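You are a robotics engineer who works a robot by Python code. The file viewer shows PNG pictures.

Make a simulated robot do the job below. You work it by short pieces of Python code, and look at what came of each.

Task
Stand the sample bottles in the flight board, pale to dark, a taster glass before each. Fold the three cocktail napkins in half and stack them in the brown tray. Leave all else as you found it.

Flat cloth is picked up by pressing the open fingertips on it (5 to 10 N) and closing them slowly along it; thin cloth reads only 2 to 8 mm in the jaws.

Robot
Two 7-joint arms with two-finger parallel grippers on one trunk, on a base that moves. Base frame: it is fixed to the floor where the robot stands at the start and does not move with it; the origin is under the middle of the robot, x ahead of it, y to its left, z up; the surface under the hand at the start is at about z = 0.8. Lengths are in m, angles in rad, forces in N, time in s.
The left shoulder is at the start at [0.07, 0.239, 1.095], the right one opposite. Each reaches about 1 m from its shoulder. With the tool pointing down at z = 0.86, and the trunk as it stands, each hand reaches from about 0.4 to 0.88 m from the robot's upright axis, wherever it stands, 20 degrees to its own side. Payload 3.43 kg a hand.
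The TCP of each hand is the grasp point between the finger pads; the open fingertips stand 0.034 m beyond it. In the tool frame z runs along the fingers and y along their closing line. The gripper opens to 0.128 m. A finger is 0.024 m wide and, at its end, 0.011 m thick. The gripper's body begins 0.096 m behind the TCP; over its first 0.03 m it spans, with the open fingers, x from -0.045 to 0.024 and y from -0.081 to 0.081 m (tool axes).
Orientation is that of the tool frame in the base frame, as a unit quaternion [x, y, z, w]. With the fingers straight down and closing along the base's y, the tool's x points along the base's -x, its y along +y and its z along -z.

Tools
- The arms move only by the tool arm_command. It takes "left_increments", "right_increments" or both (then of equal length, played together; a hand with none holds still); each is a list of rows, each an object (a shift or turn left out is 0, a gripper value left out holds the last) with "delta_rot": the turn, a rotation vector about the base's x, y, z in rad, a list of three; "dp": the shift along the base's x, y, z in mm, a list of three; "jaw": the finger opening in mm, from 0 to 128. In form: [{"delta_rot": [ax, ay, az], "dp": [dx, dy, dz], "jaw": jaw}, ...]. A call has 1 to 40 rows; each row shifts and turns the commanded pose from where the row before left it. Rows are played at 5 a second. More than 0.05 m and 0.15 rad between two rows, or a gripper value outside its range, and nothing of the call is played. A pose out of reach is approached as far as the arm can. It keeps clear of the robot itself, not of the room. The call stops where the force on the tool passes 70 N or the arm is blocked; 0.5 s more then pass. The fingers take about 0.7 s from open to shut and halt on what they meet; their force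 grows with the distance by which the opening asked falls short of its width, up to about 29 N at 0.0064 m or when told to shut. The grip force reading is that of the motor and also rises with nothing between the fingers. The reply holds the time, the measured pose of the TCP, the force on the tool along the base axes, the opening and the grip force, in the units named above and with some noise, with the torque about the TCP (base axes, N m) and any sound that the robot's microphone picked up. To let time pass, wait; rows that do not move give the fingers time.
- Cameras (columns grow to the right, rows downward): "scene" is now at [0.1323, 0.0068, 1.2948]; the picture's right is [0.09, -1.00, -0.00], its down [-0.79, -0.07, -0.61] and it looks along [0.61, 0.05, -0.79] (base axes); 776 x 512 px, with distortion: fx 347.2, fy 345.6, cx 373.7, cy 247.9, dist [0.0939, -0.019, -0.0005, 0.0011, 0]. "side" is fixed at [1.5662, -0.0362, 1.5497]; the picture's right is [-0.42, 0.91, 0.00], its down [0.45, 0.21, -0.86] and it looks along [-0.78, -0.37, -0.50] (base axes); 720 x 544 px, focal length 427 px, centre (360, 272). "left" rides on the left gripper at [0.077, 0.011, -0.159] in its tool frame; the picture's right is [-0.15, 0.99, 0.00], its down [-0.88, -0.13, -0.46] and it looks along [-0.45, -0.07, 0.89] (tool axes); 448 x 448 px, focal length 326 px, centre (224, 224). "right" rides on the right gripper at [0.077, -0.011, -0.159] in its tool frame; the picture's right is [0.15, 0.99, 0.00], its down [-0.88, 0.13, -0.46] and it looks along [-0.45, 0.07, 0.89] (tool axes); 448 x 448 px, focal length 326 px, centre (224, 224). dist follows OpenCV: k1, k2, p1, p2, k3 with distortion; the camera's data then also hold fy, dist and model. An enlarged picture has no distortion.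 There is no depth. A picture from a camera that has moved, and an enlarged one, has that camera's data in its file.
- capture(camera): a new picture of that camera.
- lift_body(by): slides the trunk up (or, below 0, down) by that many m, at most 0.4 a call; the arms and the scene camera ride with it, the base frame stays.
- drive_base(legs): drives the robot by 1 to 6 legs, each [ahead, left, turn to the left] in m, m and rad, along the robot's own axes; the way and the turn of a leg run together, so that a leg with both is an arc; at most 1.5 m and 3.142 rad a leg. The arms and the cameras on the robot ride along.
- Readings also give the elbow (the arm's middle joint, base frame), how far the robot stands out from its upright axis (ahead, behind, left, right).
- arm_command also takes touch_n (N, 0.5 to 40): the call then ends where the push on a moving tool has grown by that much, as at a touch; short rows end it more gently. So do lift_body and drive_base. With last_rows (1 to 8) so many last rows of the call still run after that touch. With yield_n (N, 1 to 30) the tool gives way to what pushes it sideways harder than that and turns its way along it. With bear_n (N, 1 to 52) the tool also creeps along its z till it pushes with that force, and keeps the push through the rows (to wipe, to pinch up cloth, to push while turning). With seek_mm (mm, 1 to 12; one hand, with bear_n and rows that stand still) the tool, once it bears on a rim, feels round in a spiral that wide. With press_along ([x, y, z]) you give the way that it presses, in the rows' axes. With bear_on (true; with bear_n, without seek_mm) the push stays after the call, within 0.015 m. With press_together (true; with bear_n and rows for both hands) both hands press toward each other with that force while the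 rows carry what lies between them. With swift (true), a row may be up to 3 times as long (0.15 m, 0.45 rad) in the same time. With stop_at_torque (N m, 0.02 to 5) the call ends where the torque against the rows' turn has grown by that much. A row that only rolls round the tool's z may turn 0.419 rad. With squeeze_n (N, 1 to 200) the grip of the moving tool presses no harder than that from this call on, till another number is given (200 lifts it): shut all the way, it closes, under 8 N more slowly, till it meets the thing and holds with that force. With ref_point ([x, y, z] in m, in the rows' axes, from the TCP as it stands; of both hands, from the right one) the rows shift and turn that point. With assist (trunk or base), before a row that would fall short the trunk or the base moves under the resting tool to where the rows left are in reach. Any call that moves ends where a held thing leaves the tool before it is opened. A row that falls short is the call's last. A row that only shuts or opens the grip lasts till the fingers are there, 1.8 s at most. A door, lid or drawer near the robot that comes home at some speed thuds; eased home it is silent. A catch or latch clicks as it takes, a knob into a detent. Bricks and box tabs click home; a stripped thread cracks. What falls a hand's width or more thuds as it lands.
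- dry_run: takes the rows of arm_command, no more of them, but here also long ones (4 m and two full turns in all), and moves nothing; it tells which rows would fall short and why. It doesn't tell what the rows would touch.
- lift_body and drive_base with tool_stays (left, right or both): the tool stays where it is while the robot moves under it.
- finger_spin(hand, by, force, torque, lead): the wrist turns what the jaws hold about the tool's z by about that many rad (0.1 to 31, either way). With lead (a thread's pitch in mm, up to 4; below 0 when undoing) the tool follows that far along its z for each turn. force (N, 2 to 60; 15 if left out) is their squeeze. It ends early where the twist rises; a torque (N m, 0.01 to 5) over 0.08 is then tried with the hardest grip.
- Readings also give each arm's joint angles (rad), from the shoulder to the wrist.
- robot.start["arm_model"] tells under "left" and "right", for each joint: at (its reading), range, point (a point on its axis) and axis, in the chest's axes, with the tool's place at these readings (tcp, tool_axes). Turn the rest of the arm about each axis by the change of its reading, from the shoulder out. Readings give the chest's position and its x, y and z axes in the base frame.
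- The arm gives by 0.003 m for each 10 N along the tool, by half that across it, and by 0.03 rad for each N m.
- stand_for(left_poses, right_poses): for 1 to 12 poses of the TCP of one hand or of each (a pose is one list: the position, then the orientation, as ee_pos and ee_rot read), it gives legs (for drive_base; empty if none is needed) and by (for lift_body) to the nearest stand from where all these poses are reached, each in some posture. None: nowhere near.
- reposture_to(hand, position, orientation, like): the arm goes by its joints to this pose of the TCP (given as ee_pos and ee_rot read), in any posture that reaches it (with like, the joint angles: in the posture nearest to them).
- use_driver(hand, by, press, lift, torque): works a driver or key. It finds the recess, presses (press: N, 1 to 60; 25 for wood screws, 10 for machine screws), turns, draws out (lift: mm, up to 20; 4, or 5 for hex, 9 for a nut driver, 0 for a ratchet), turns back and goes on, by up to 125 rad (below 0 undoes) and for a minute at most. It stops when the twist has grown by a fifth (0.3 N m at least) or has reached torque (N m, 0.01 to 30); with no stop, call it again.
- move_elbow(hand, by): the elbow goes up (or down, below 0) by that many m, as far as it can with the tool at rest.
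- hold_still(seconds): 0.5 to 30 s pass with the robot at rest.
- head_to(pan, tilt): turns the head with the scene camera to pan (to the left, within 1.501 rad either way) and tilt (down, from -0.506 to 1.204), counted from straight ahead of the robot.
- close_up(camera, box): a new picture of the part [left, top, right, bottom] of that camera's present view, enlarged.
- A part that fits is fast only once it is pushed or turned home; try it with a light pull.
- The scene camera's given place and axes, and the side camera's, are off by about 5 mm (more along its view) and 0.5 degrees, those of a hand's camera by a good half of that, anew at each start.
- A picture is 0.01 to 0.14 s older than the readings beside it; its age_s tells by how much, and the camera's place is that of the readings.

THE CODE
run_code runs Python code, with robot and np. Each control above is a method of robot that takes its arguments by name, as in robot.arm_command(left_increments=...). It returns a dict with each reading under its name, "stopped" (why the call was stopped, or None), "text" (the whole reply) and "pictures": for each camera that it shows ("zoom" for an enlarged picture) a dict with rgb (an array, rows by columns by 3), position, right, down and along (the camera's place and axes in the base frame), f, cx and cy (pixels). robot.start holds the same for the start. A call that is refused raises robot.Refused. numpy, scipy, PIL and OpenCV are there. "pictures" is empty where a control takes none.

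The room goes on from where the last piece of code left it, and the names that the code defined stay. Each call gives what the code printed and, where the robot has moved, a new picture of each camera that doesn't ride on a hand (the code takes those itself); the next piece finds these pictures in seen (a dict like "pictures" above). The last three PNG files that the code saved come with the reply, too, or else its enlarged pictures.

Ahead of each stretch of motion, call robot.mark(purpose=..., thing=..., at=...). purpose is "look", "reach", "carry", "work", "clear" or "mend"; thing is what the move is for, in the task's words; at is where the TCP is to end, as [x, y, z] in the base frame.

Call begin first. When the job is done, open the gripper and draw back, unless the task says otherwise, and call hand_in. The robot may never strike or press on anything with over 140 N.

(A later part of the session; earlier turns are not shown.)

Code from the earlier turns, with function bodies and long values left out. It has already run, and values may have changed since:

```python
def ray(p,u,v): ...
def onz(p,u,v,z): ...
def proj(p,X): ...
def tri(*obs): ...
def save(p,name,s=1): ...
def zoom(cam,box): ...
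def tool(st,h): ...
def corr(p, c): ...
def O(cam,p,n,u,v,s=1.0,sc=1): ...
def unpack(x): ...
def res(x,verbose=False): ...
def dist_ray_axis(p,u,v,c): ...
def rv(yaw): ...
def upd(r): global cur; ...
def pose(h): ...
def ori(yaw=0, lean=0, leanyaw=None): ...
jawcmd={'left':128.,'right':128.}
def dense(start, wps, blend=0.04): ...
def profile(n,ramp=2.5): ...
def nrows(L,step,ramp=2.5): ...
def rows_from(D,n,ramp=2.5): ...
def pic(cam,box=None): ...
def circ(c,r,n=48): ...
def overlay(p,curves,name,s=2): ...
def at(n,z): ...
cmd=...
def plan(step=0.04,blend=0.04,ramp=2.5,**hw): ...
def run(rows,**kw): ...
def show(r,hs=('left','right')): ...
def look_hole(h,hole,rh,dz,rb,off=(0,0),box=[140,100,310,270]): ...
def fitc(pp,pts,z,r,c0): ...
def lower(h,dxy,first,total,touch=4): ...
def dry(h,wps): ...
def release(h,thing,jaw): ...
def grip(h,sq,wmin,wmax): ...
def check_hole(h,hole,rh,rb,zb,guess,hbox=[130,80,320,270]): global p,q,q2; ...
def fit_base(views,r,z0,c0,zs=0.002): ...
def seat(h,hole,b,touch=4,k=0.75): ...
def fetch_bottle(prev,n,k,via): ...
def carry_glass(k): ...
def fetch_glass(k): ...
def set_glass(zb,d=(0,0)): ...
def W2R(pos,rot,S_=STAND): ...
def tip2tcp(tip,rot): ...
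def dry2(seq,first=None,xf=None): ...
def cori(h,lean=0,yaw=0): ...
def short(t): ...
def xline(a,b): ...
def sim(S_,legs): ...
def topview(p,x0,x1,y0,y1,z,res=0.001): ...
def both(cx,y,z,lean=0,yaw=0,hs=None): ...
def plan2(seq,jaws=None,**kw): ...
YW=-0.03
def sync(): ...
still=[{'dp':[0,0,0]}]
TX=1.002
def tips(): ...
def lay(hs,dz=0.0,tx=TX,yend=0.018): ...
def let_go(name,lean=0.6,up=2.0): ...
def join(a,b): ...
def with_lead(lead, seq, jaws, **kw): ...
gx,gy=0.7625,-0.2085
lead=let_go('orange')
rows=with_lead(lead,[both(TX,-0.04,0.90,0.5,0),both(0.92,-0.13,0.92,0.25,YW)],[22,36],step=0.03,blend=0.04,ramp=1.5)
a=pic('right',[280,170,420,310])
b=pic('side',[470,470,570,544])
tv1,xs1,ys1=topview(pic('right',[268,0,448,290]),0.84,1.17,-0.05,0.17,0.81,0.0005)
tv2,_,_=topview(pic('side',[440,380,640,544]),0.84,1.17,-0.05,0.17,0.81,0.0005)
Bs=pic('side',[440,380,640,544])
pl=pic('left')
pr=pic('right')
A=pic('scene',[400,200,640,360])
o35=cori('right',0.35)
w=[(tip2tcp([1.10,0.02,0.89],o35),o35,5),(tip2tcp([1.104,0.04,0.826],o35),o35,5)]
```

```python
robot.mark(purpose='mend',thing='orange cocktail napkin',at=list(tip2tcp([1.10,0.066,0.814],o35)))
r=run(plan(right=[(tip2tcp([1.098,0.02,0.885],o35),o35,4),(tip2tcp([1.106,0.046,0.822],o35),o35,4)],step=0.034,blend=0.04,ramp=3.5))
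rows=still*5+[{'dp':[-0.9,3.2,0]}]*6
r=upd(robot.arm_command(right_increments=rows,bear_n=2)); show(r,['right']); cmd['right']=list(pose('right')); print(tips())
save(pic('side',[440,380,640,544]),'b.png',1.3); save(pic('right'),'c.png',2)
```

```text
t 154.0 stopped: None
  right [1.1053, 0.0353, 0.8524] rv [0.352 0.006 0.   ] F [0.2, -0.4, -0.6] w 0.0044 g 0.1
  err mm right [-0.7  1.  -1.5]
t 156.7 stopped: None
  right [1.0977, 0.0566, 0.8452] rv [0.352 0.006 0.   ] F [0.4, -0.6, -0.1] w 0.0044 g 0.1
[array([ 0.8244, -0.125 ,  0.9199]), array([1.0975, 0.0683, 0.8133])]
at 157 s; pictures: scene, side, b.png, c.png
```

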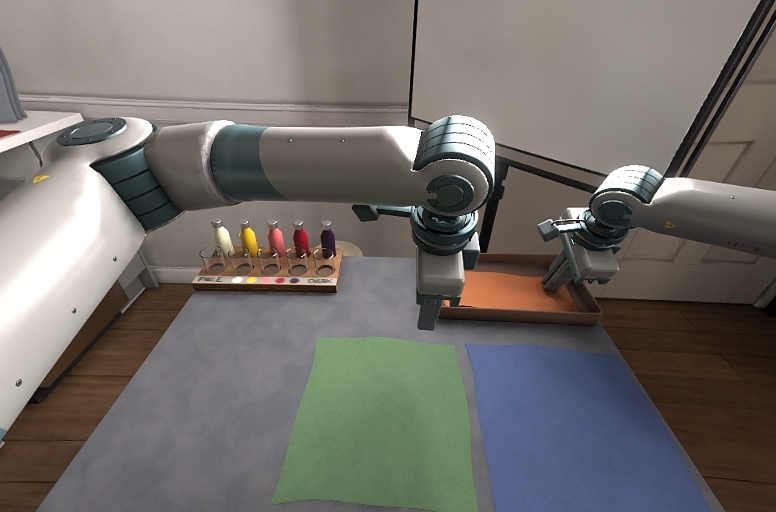

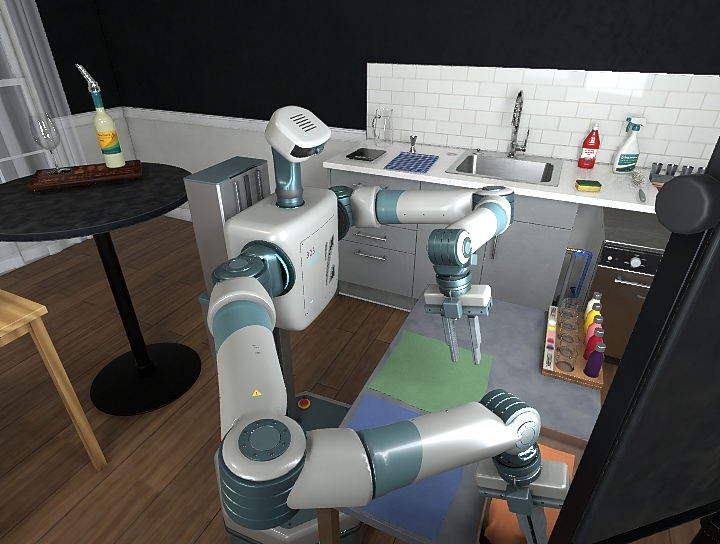

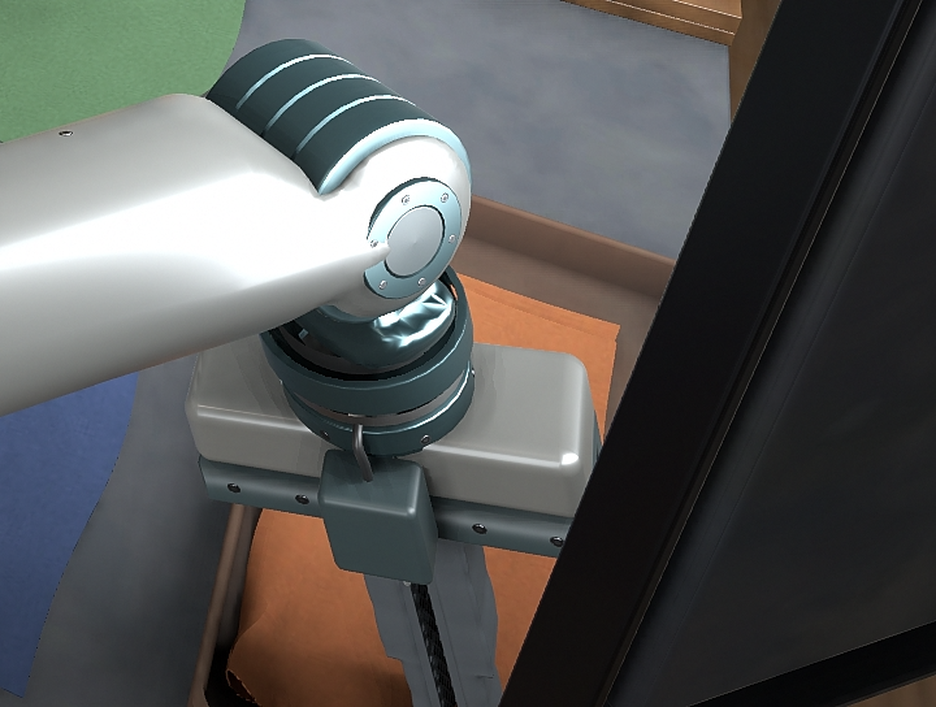

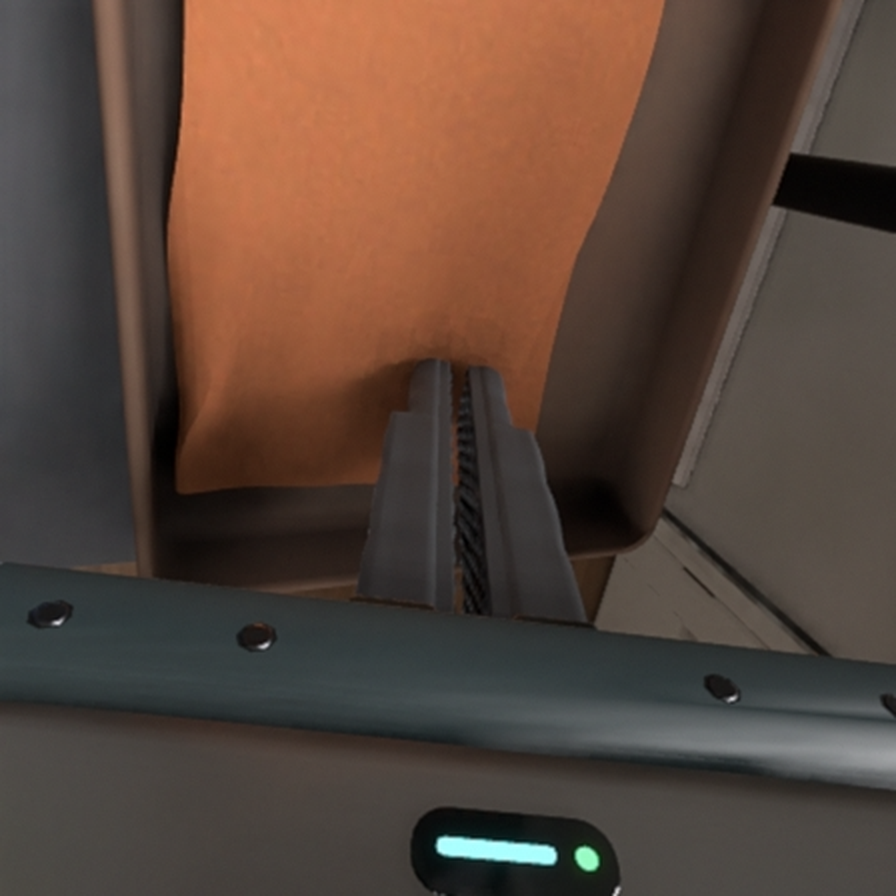

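```python
tv3,_,_=topview(pic('right',[60,0,400,340]),0.84,1.17,-0.05,0.17,0.809,0.0005)
tv4,_,_=topview(pic('scene',[430,240,610,340]),0.84,1.17,-0.05,0.17,0.809,0.0005)
save(np.vstack([tv3,tv4]),'c.png',1.3); save(pic('scene',[510,250,600,320]),'a.png',1.3); print(r['text'])
```

```text
t: 156.7
left_ee_pos: [0.8243, -0.1336, 0.9528]
left_ee_rot: [0.015, 0.992, 0.127, 0.0]
left_force: [-0.2, 0.0, -0.2]
left_moment: [-0.01, 0.0, 0.0]
left_gripper_width: 0.0359
left_grip_force: 0.1
left_joint angles: [1.703, 0.11, -1.456, 1.909, 1.482, -1.688, 0.133]
left_elbow: [0.4862, -0.1675, 1.1531]
right_ee_pos: [1.0977, 0.0566, 0.8452]
right_ee_rot: [0.0, 0.985, 0.175, -0.003]
right_force: [0.4, -0.6, -0.1]
right_moment: [-0.01, -0.01, -0.01]
right_gripper_width: 0.0044
right_grip_force: 0.1
right_joint angles: [1.621, 0.972, -1.705, 1.751, -1.831, 1.237, -0.682]
right_elbow: [1.3209, -0.2812, 1.1028]
right joints allow a turn about the tool's z of: [3.665, -2.269]
trunk travel left (down, up): [-0.573, 0.367]
robot x, y, heading: [0.7665, -0.6493, 1.624]
stands out: [0.715, 0.299, 0.32, 0.654]
chest position: [0.7689, -0.6442, 1.0913]
chest axes: [[-0.0546, 0.9985, -0.0043], [-0.9985, -0.0546, 0.0017], [0.0015, 0.0044, 1.0]]
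head pan, tilt: [0.002, 0.62]
at 157 s; pictures: c.png, a.png
```

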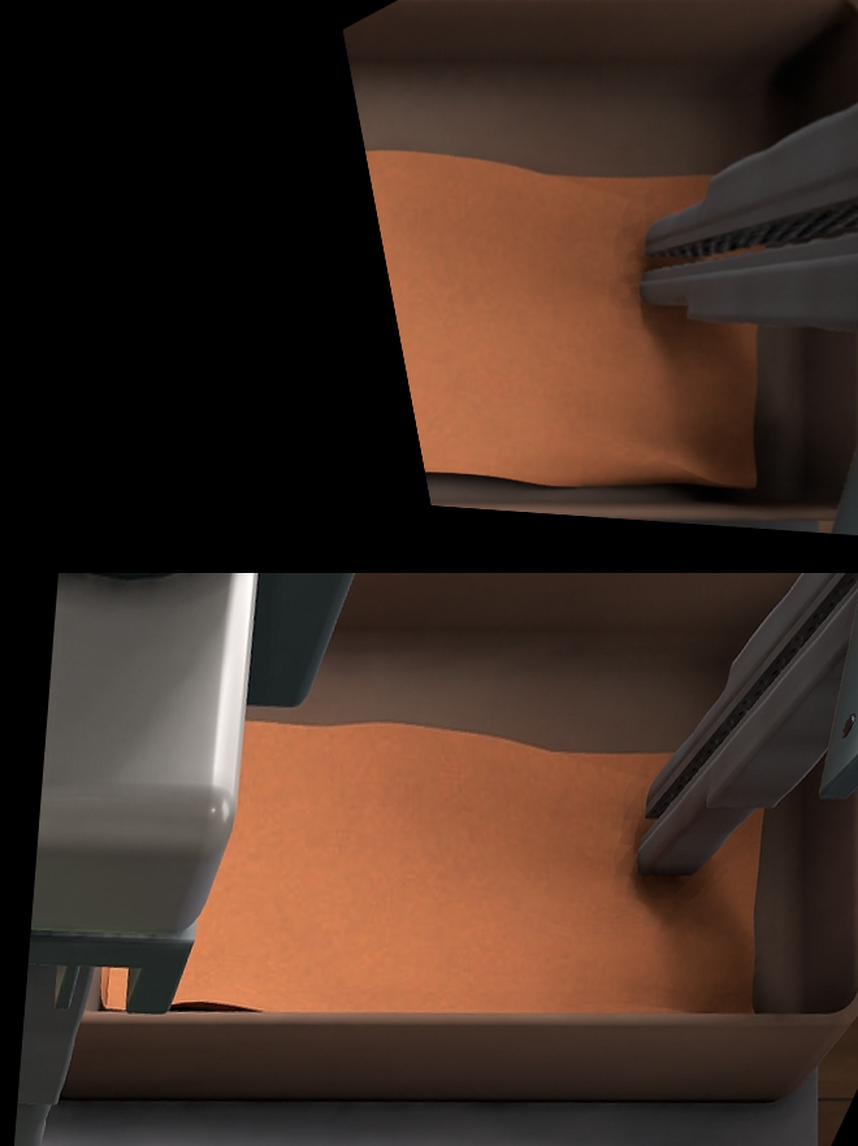

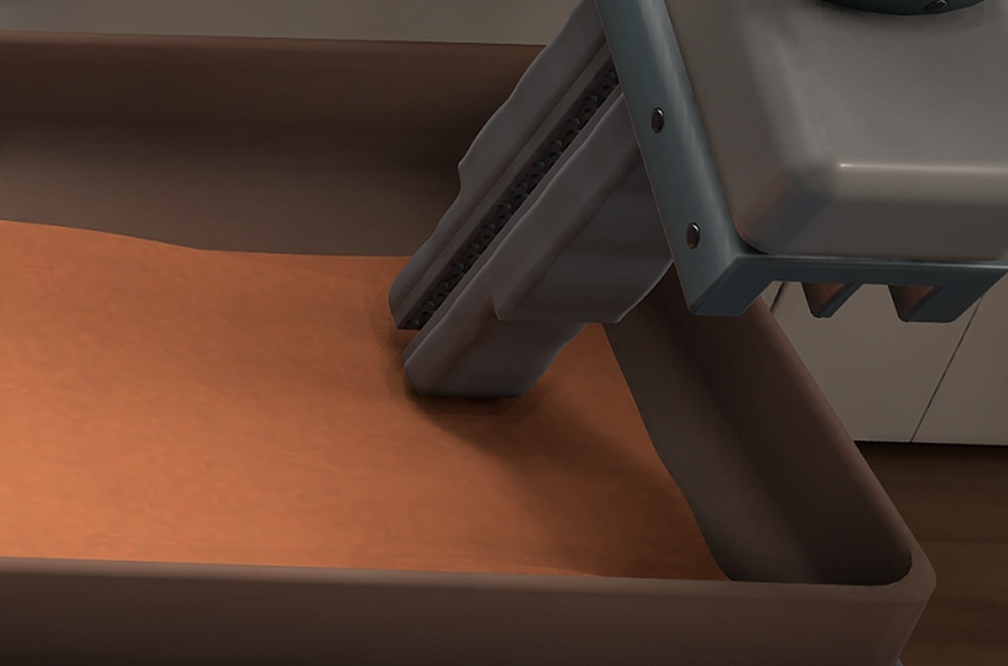

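```python
r=upd(robot.arm_command(right_increments=still*4,bear_n=3)); show(r,['right'])
if r['right_force'][2]>1.2:
    r=upd(robot.arm_command(right_increments=[{'dp':[-0.8,3.0,0]}]*6,bear_n=3)); show(r,['right'])
cmd['right']=list(pose('right')); print(tips())
tv3,_,_=topview(pic('right',[60,0,400,340]),0.84,1.17,-0.05,0.17,0.809,0.0005)
tv4,_,_=topview(pic('scene',[430,240,610,340]),0.84,1.17,-0.05,0.17,0.809,0.0005)
save(np.vstack([tv3,tv4]),'c.png',1.3); save(pic('scene',[510,250,600,320]),'a.png',1.3); save(pic('side',[440,380,640,544]),'b.png',1.3)
```

```text
t 157.7 stopped: None
  right [1.0978, 0.0595, 0.8435] rv [0.352 0.006 0.   ] F [0.4, -0.3, 3.7] w 0.0044 g 0.2
t 159.4 stopped: None
  right [1.0936, 0.0762, 0.8429] rv [0.352 0.006 0.   ] F [-0.1, 0.2, 0.7] w 0.0051 g 0.1
[array([ 0.8244, -0.125 ,  0.92  ]), array([1.0934, 0.0879, 0.811 ])]
at 159 s; pictures: scene, side, c.png, a.png, b.png
```

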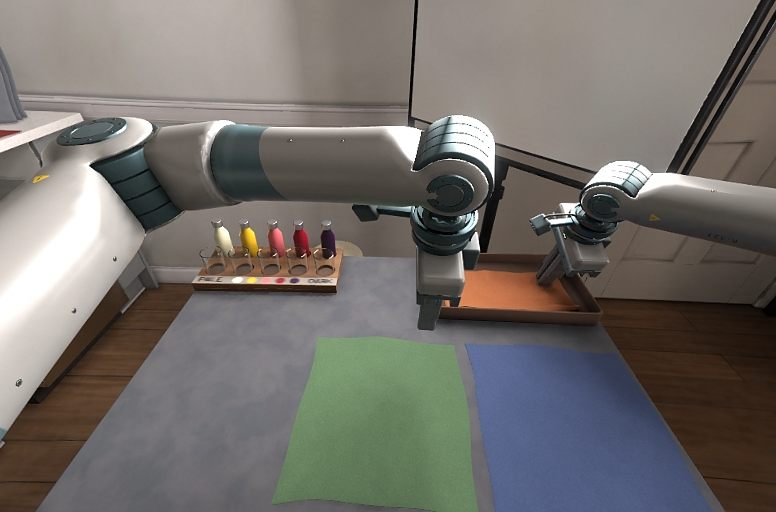

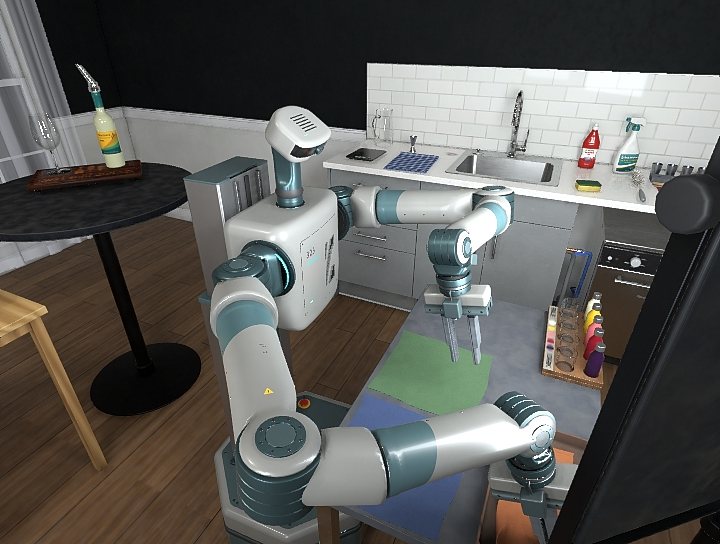

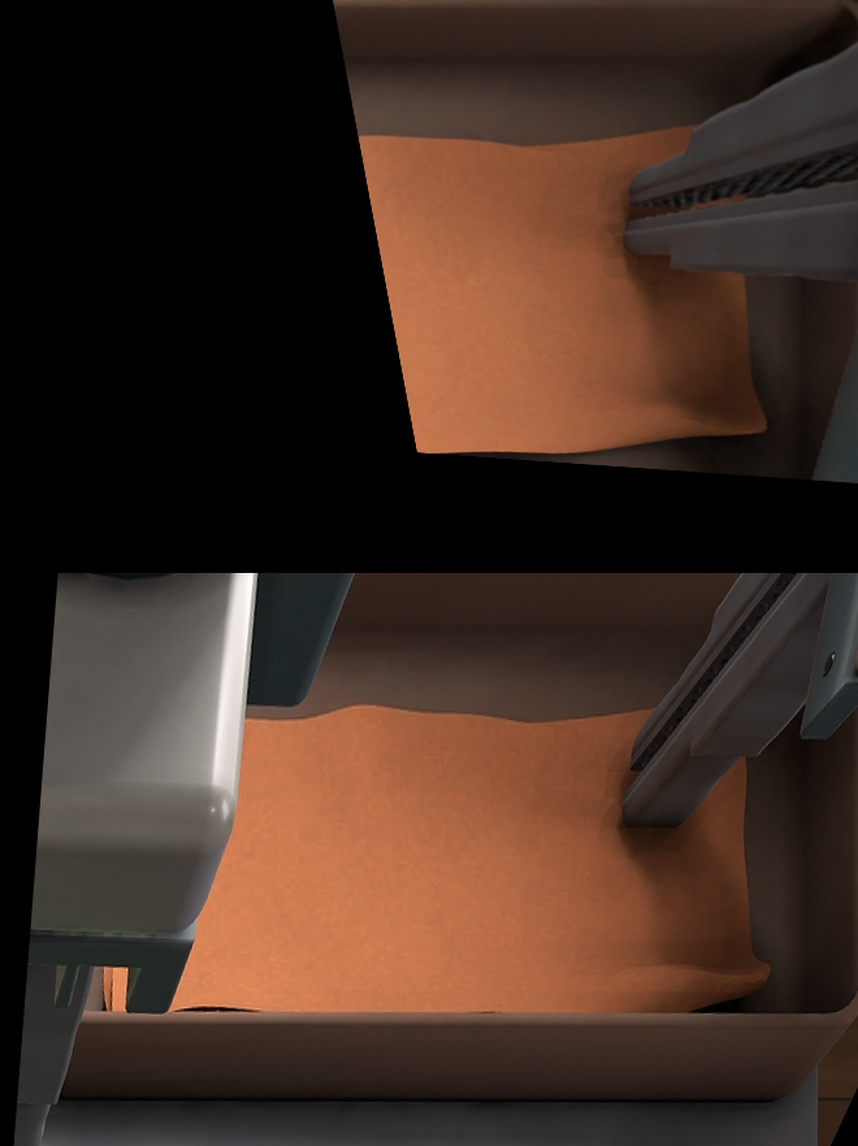

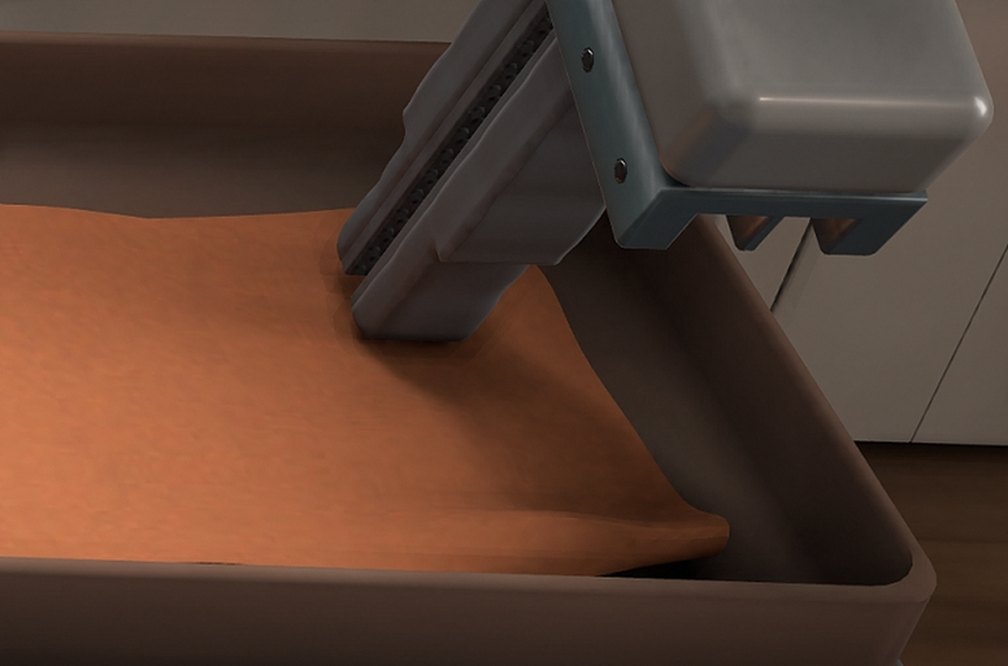

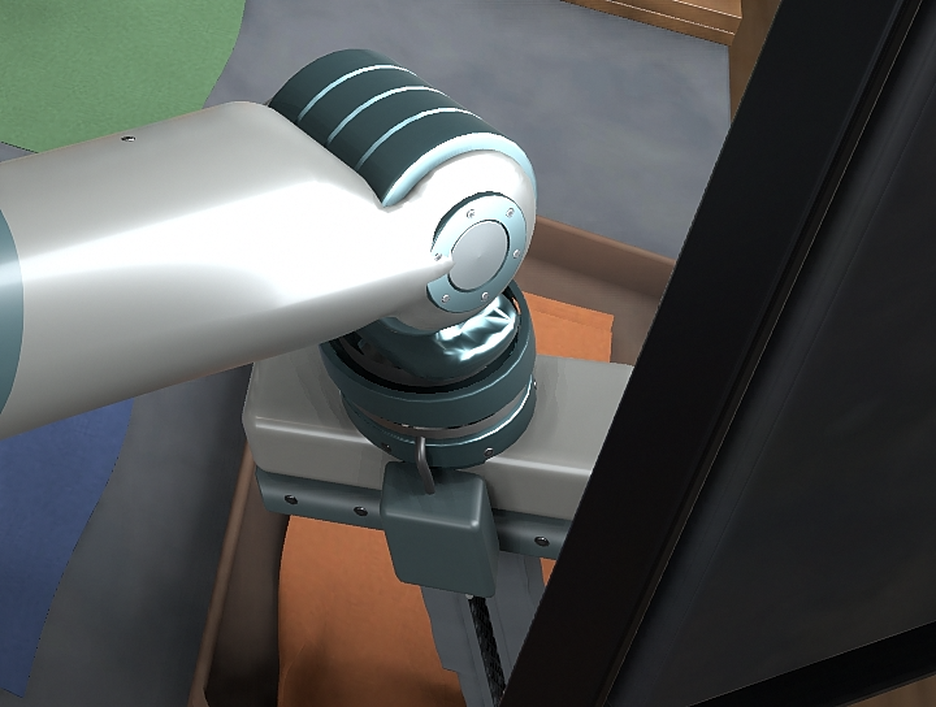

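```python
gx,gy=0.7635,-0.2085
pre=both(gx,gy,0.875,0,YW); low=both(gx,gy,0.808,0,YW)
robot.mark(purpose='reach',thing='green cocktail napkin',at=list(both(gx,gy,0.80,0,YW)['left'][0]))
c=cmd['right'][0].copy()
rows=plan(left=[(pre['left'][0]+[0,0,0.02],pre['left'][1],32),(low['left'][0],low['left'][1],32)],
          right=[(c+[0,-0.025,0.085],o35,8),(pre['right'][0]+[0.005,0,0.02],pre['right'][1],32),(low['right'][0],low['right'][1],32)],step=0.04,blend=0.04,ramp=3.5)
t=short(robot.dry_run(**rows)['text']); print(len(rows['left_increments']),t); assert 'every row' in t
r=run(rows); print(tips())
save(pic('scene',[420,230,620,340]),'a.png',1.3); save(pic('side',[440,380,640,544]),'b.png',1.3)
save(np.hstack([pic('left')['rgb'],pic('right')['rgb']]),'c.png',1.6)
```

```text
15 every row is in reach
t 163.4 stopped: None
  left [0.667, -0.2047, 0.8417] rv [ 0.002 -0.004 -0.03 ] F [0.6, -0.6, -0.1] w 0.0323 g 0.1
  right [0.8586, -0.2131, 0.8413] rv [ 0.     0.    -0.028] F [0.3, 0.2, 0.0] w 0.032 g 0.1
  err mm left [-1.5  1.  -0.3]
  err mm right [ 0.1 -1.8 -0.7]
[array([ 0.6671, -0.2046,  0.8077]), array([ 0.8586, -0.2131,  0.8073])]
at 163 s; pictures: scene, side, a.png, b.png, c.png
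```

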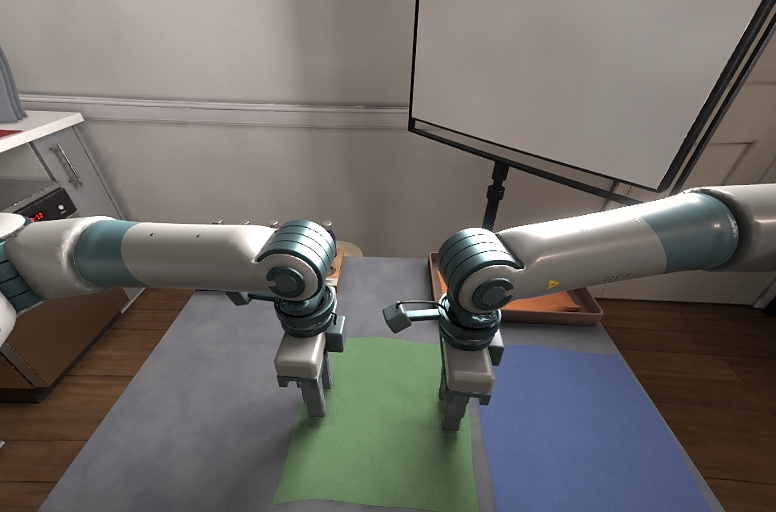

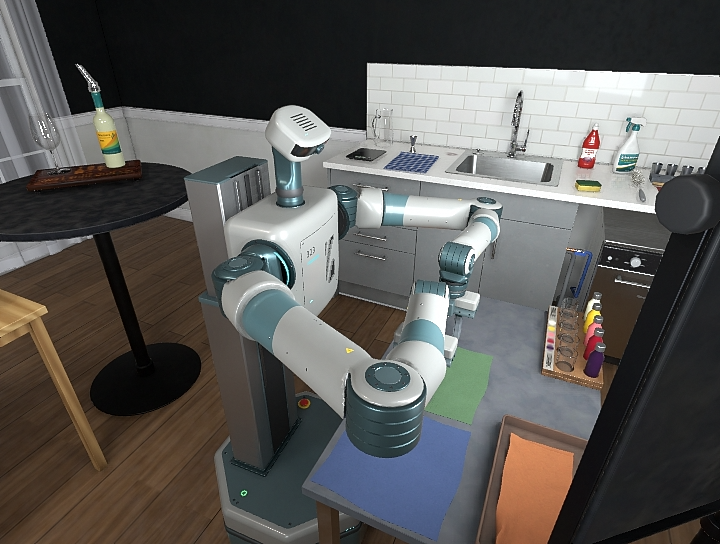

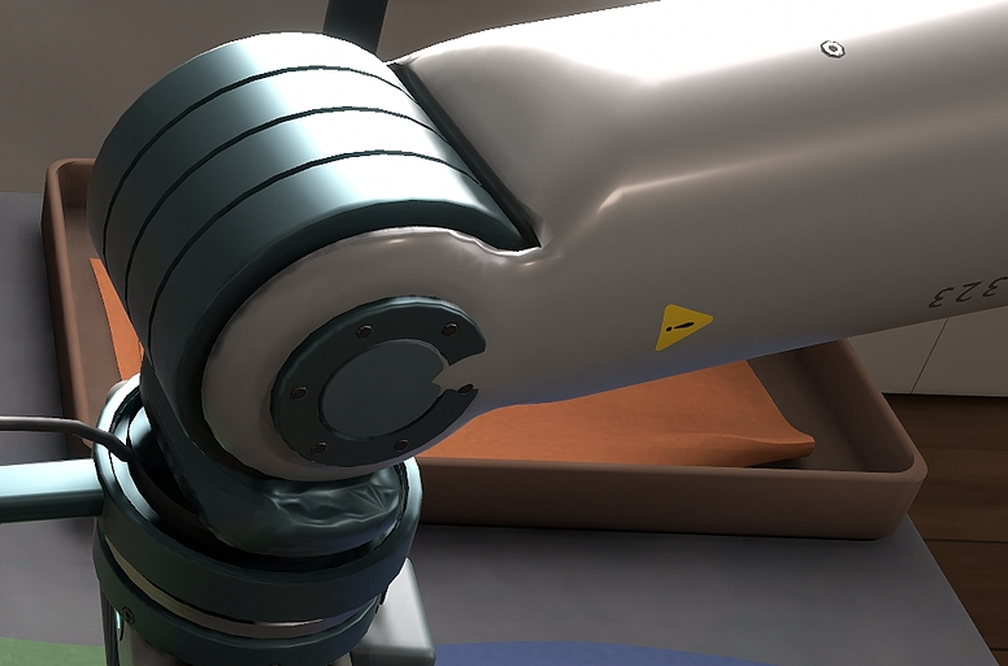

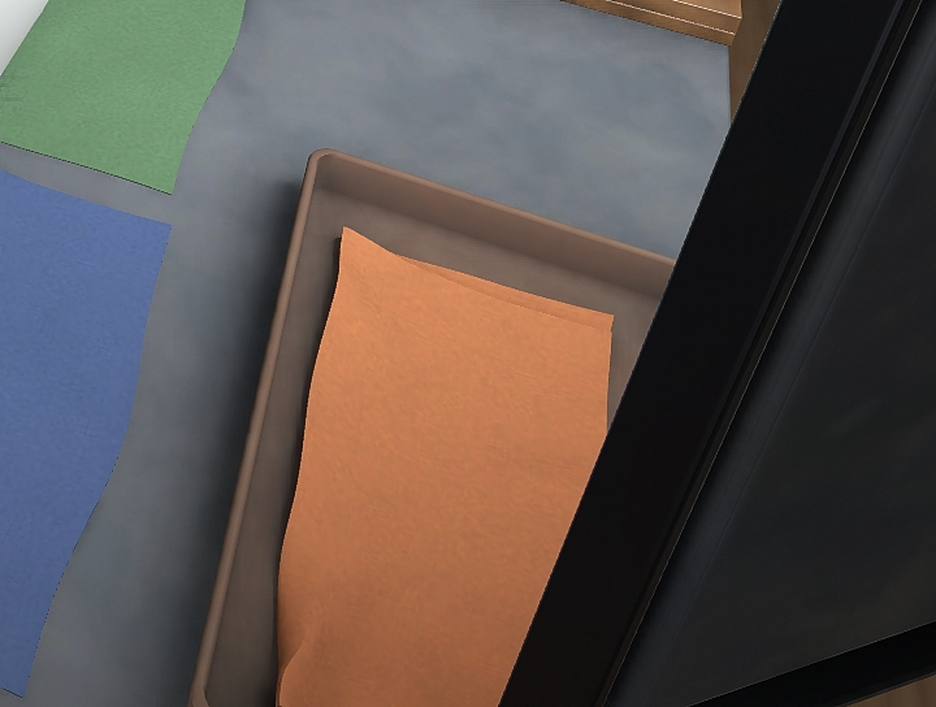

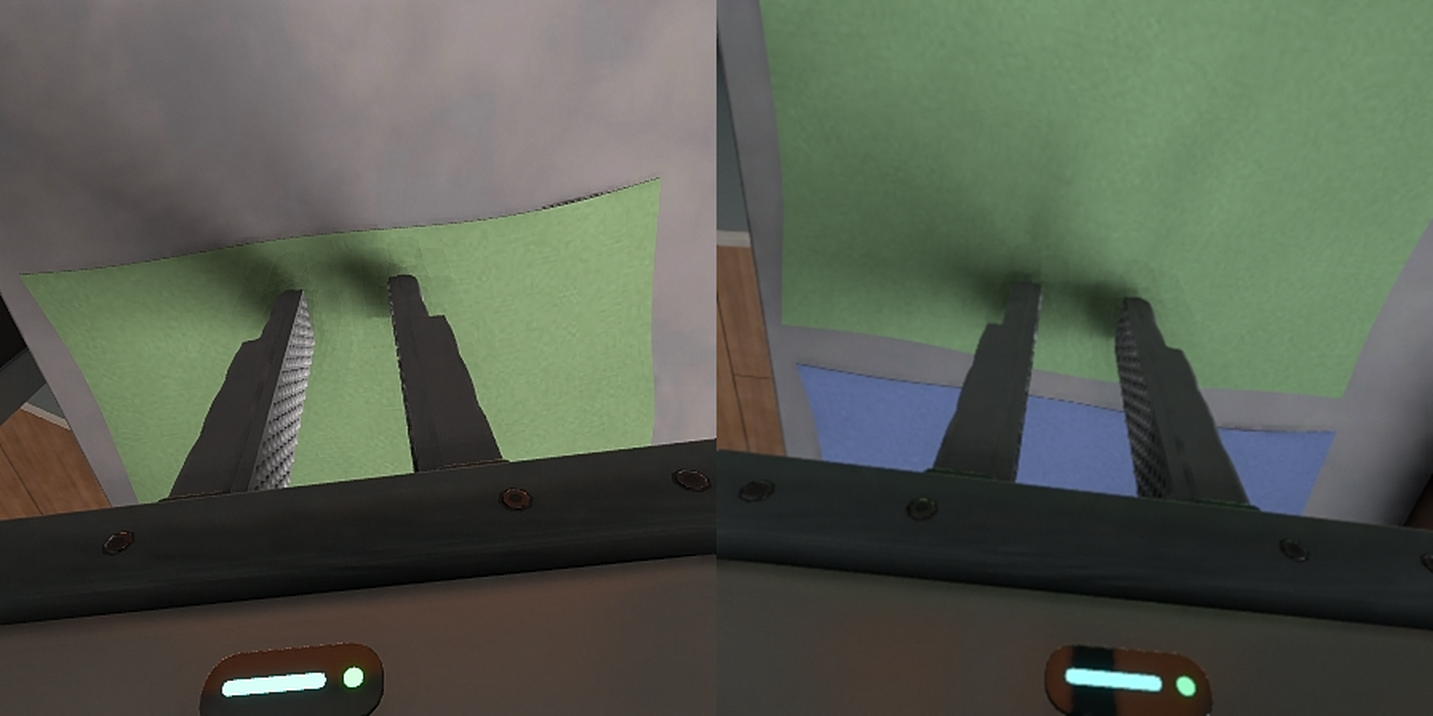

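```python
def pinch(name,w0=32):
    robot.mark(purpose='work',thing=name+' cocktail napkin',at=list(cmd['left'][0]-[0,0,0.007]))
    r=upd(robot.arm_command(left_increments=still*5,right_increments=still*5,bear_n=7)); show(r)
    assert min(r[h+'_force'][2] for h in('left','right'))>4
    rows=[{'jaw':float(j)} for j in np.linspace(w0,0,7)[1:]]
    r=upd(robot.arm_command(left_increments=rows,right_increments=rows,bear_n=7)); show(r)
    jawcmd.update(left=0,right=0); sync()
    if r['stopped'] or min(r['left_grip_force'],r['right_grip_force'])<15:
        r=run({'left_increments':[{'jaw':0}],'right_increments':[{'jaw':0}]})
    return r
pl0=pic('left'); pr0=pic('right')
print([onz(pl0,u/1.6,v/1.6,0.8005) for u,v in((20,274),(660,178))],[onz(pr0,(u-717)/1.6,v/1.6,0.8005) for u,v in((782,323),(1343,397))])
r=pinch('green')
pl=pic('left'); pr=pic('right')
save(pic('scene',[250,320,510,512]),'a.png',1.3); save(np.hstack([pl['rgb'],pr['rgb']]),'c.png',1.6)
```

```text
[array([ 0.6324, -0.3353,  0.8005]), array([ 0.6404, -0.0838,  0.8005])] [array([ 0.8773, -0.3369,  0.8005]), array([ 0.8852, -0.0879,  0.8005])]
t 164.6 stopped: None
  left [0.6677, -0.2056, 0.8342] rv [ 0.002 -0.004 -0.03 ] F [-0.5, -1.0, 9.1] w 0.0323 g 0.1
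  right [0.859, -0.2139, 0.8355] rv [ 0.002 -0.002 -0.028] F [1.1, 0.7, 8.9] w 0.032 g 0.1
t 165.9 stopped: stopped in row 2 (right hand): the held thing left the tool; the commanded pose is now the measured one
  left [0.6683, -0.2044, 0.8361] rv [-0.002  0.    -0.03 ] F [0.2, -0.3, 0.4] w 0.0203 g 0.4
  right [0.8591, -0.2142, 0.8357] rv [-0.002 -0.002 -0.03 ] F [0.0, -0.6, 0.3] w 0.0243 g 0.1
  > stopped in row 2 (right hand): the held thing left the tool; the commanded pose is now the measured one
t 171.1 stopped: None
  left [0.6685, -0.2048, 0.8363] rv [-0.004  0.002 -0.03 ] F [0.3, -0.2, 0.5] w 0.0 g 22.5
  right [0.858, -0.2129, 0.8366] rv [-0.002 -0.002 -0.026] F [-0.4, -1.0, 3.5] w 0.0084 g 8.4
  err mm left [ 0.2 -0.4  0.2]
  err mm right [-1.1  1.3  0.9]
at 171 s; pictures: scene, side, a.png, c.png
```

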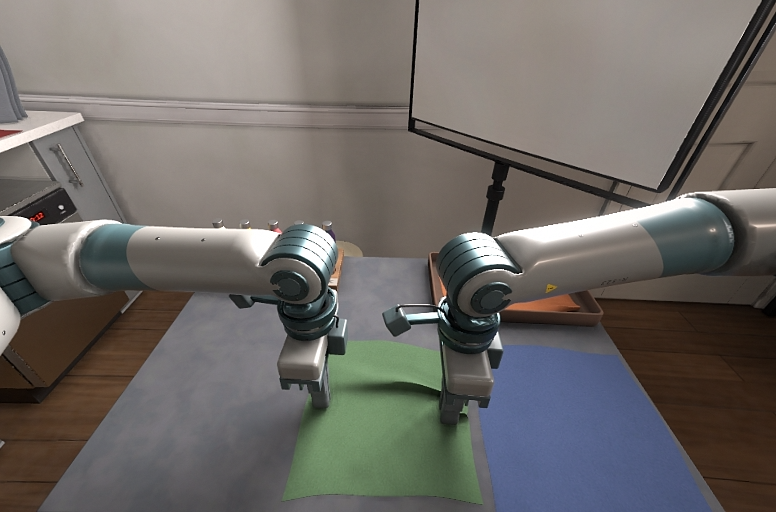

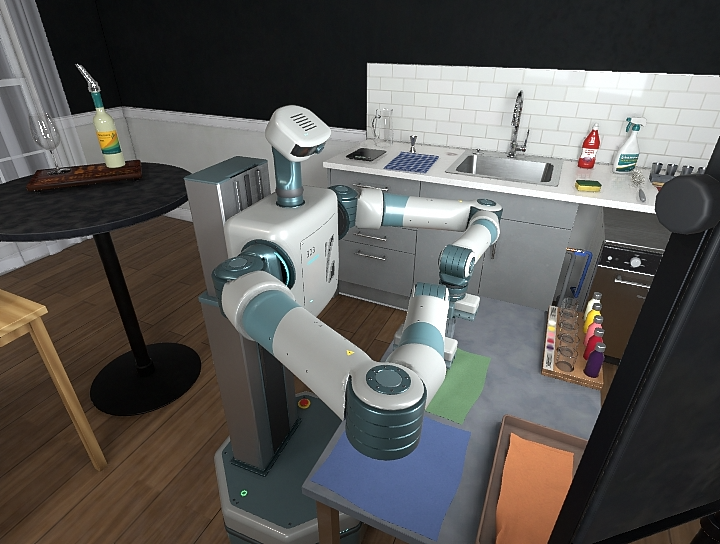

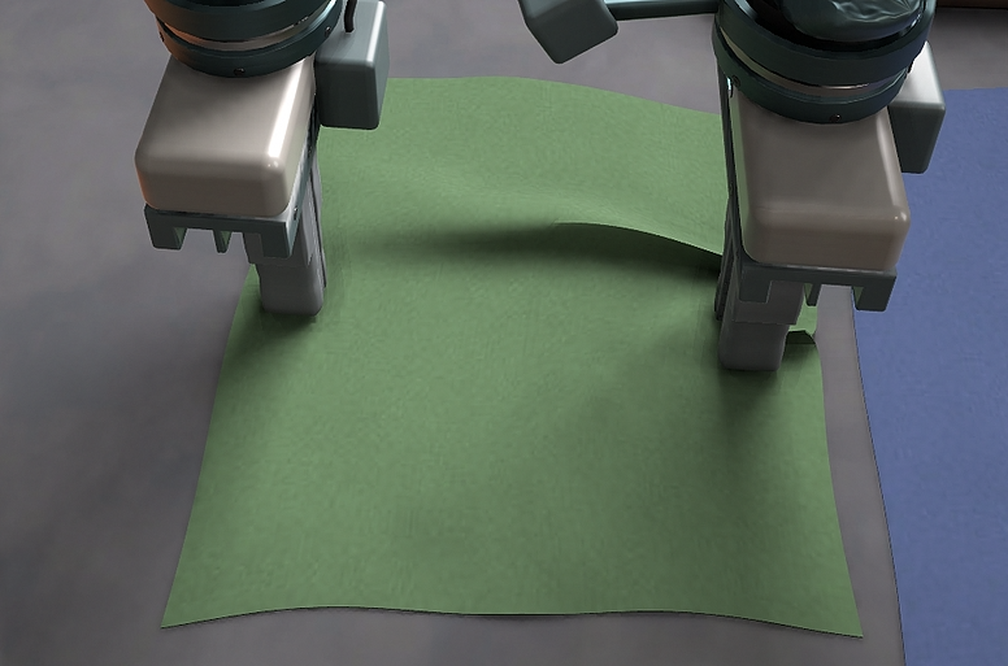

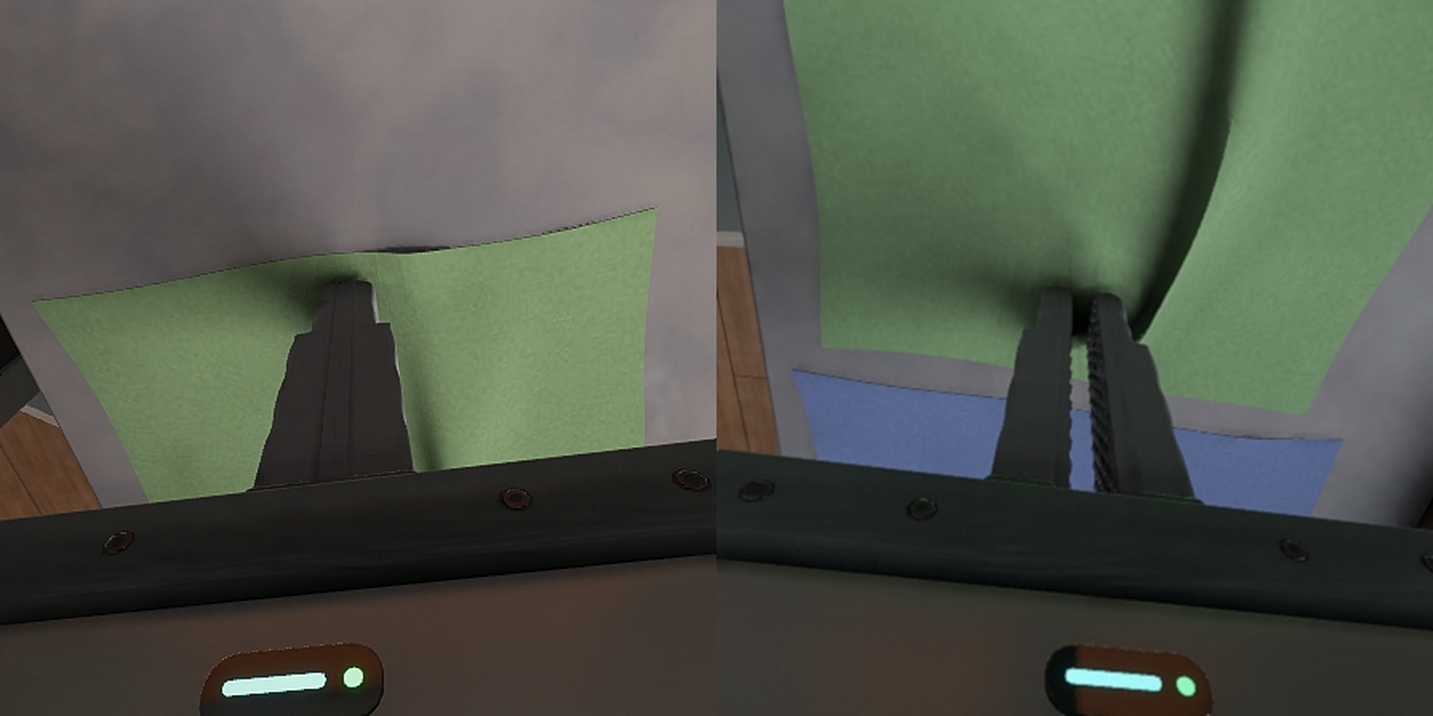

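```python
print(r['text'])
pl=pic('left'); pr=pic('right')
print([onz(pl,u/1.6,v/1.6,0.8005) for u,v in((31,300),(657,208))],[onz(pr,(u-717)/1.6,v/1.6,0.8005) for u,v in((821,346),(1304,415))])
save(np.hstack([pic('left',[170,120,300,250])['rgb'],pic('right',[175,140,305,270])['rgb']]),'a.png',1.6)
save(pic('scene',[410,370,500,440]),'b.png',1.3)
tv4,_,_=topview(pic('scene',[250,320,510,512]),0.60,0.92,-0.36,-0.06,0.8005,0.0005); save(tv4,'c.png',1.4)
```

```text
t: 171.1
left_ee_pos: [0.6685, -0.2048, 0.8363]
left_ee_rot: [0.015, 1.0, -0.002, -0.001]
left_force: [0.3, -0.2, 0.5]
left_mean force: [0.14, 0.03, 0.2]
left_moment: [0.02, 0.0, -0.01]
left_gripper_width: 0.0
left_grip_force: 22.5
left_joint angles: [1.471, 0.489, -1.515, 2.21, 1.504, -1.634, 0.059]
left_elbow: [0.3301, -0.2077, 1.0544]
right_ee_pos: [0.858, -0.2129, 0.8366]
right_ee_rot: [0.013, 1.0, -0.001, 0.001]
right_force: [-0.4, -1.0, 3.5]
right_mean force: [-0.82, -0.27, 2.3]
right_moment: [0.01, 0.01, -0.01]
right_gripper_width: 0.0084
right_grip_force: 8.4
right_joint angles: [1.637, 0.586, -1.714, 2.313, -1.602, 1.457, 0.234]
right_elbow: [1.19, -0.1802, 1.1132]
left joints allow a turn about the tool's z of: [2.967, -2.967]
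right joints allow a turn about the tool's z of: [2.793, -3.142]
trunk travel left (down, up): [-0.573, 0.367]
robot x, y, heading: [0.7665, -0.6493, 1.624]
stands out: [0.535, 0.299, 0.478, 0.521]
chest position: [0.7671, -0.644, 1.0926]
chest axes: [[-0.0546, 0.9985, -0.0039], [-0.9985, -0.0546, 0.0], [-0.0002, 0.0039, 1.0]]
head pan, tilt: [0.002, 0.62]
[array([ 0.6428, -0.3309,  0.8005]), array([ 0.6499, -0.0874,  0.8005])] [array([ 0.8856, -0.3203,  0.8005]), array([ 0.8943, -0.1067,  0.8005])]
at 171 s; pictures: a.png, b.png, c.png
```

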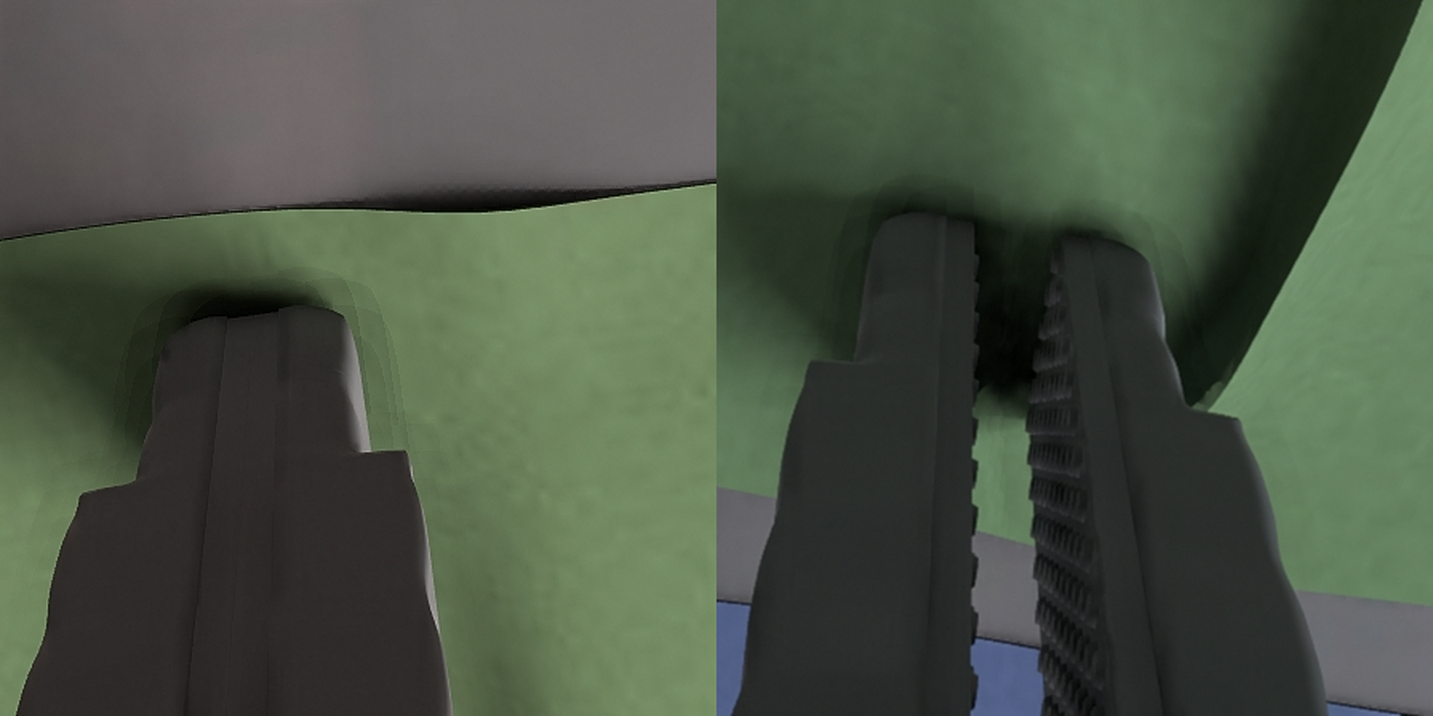

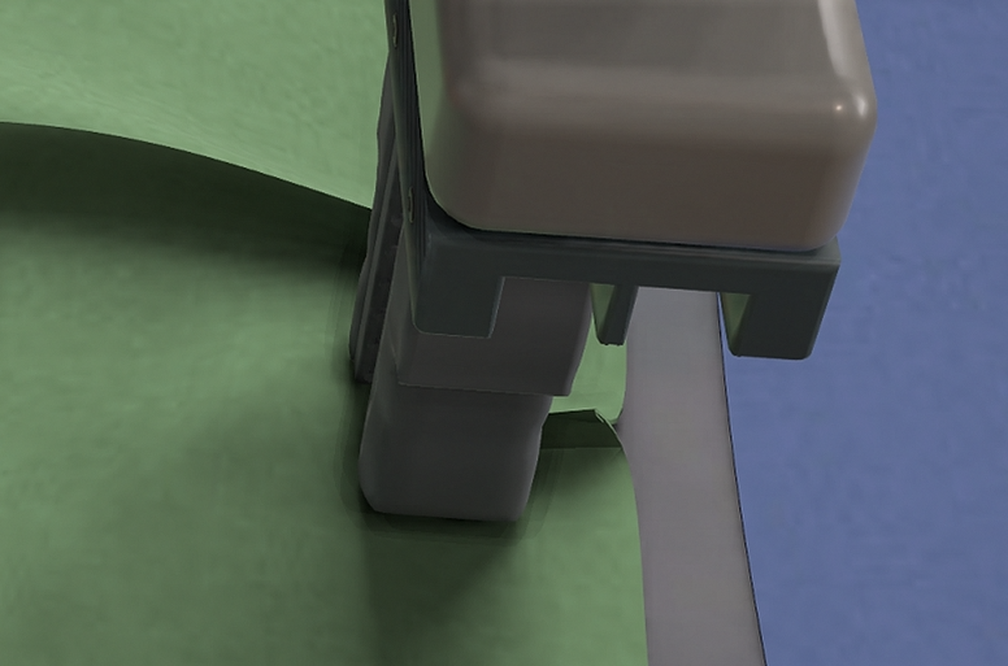

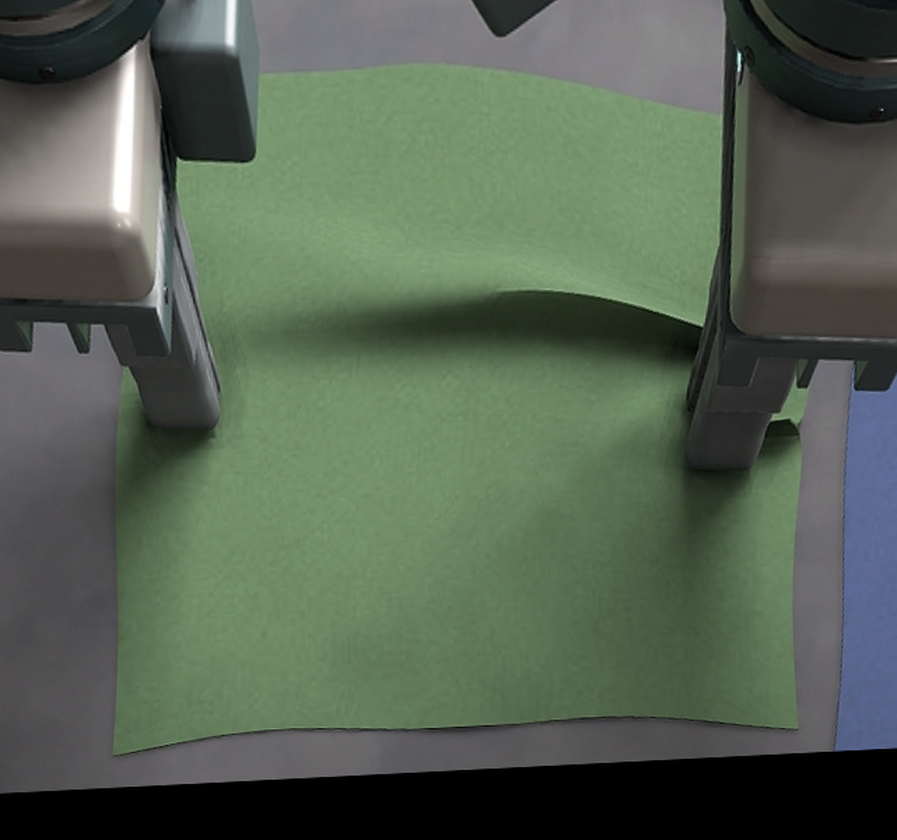

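```python
robot.mark(purpose='mend',thing='green cocktail napkin',at=list(cmd['left'][0]+[0,0,0.025]))
rows=[{'dp':[0,0,4],'jaw':16},{'dp':[0,0,8],'jaw':26},{'dp':[0,0,8],'jaw':36},{'dp':[0,0,5],'jaw':46}]
r=run({'left_increments':rows,'right_increments':rows},squeeze_n=200); print(r['text'][-300:])
pl=pic('left'); pr=pic('right')
save(np.hstack([pl['rgb'],pr['rgb']]),'a.png',1.6)
G=pic('scene',[250,320,510,512]); save(G,'b.png',1.3)
tv4,_,_=topview(G,0.60,0.92,-0.36,-0.06,0.8005,0.0005); save(tv4,'c.png',1.4)
```

```text
t 173.3 stopped: None
  left [0.667, -0.2058, 0.8598] rv [-0.002  0.002 -0.03 ] F [-0.2, 0.1, -0.7] w 0.046 g 0.0
  right [0.8613, -0.2129, 0.8588] rv [-0.004  0.    -0.026] F [-0.1, -0.1, -0.5] w 0.0456 g 0.0
  err mm left [-1.3 -1.4 -1.3]
  err mm right [ 2.2  1.3 -1.9]
3.142]
trunk travel left (down, up): [-0.573, 0.367]
robot x, y, heading: [0.7665, -0.6493, 1.624]
stands out: [0.534, 0.299, 0.478, 0.524]
chest position: [0.7673, -0.6438, 1.0926]
chest axes: [[-0.0546, 0.9985, -0.0041], [-0.9985, -0.0546, 0.0003], [0.0, 0.0041, 1.0]]
head pan, tilt: [0.002, 0.62]
at 173 s; pictures: scene, side, a.png, b.png, c.png
```

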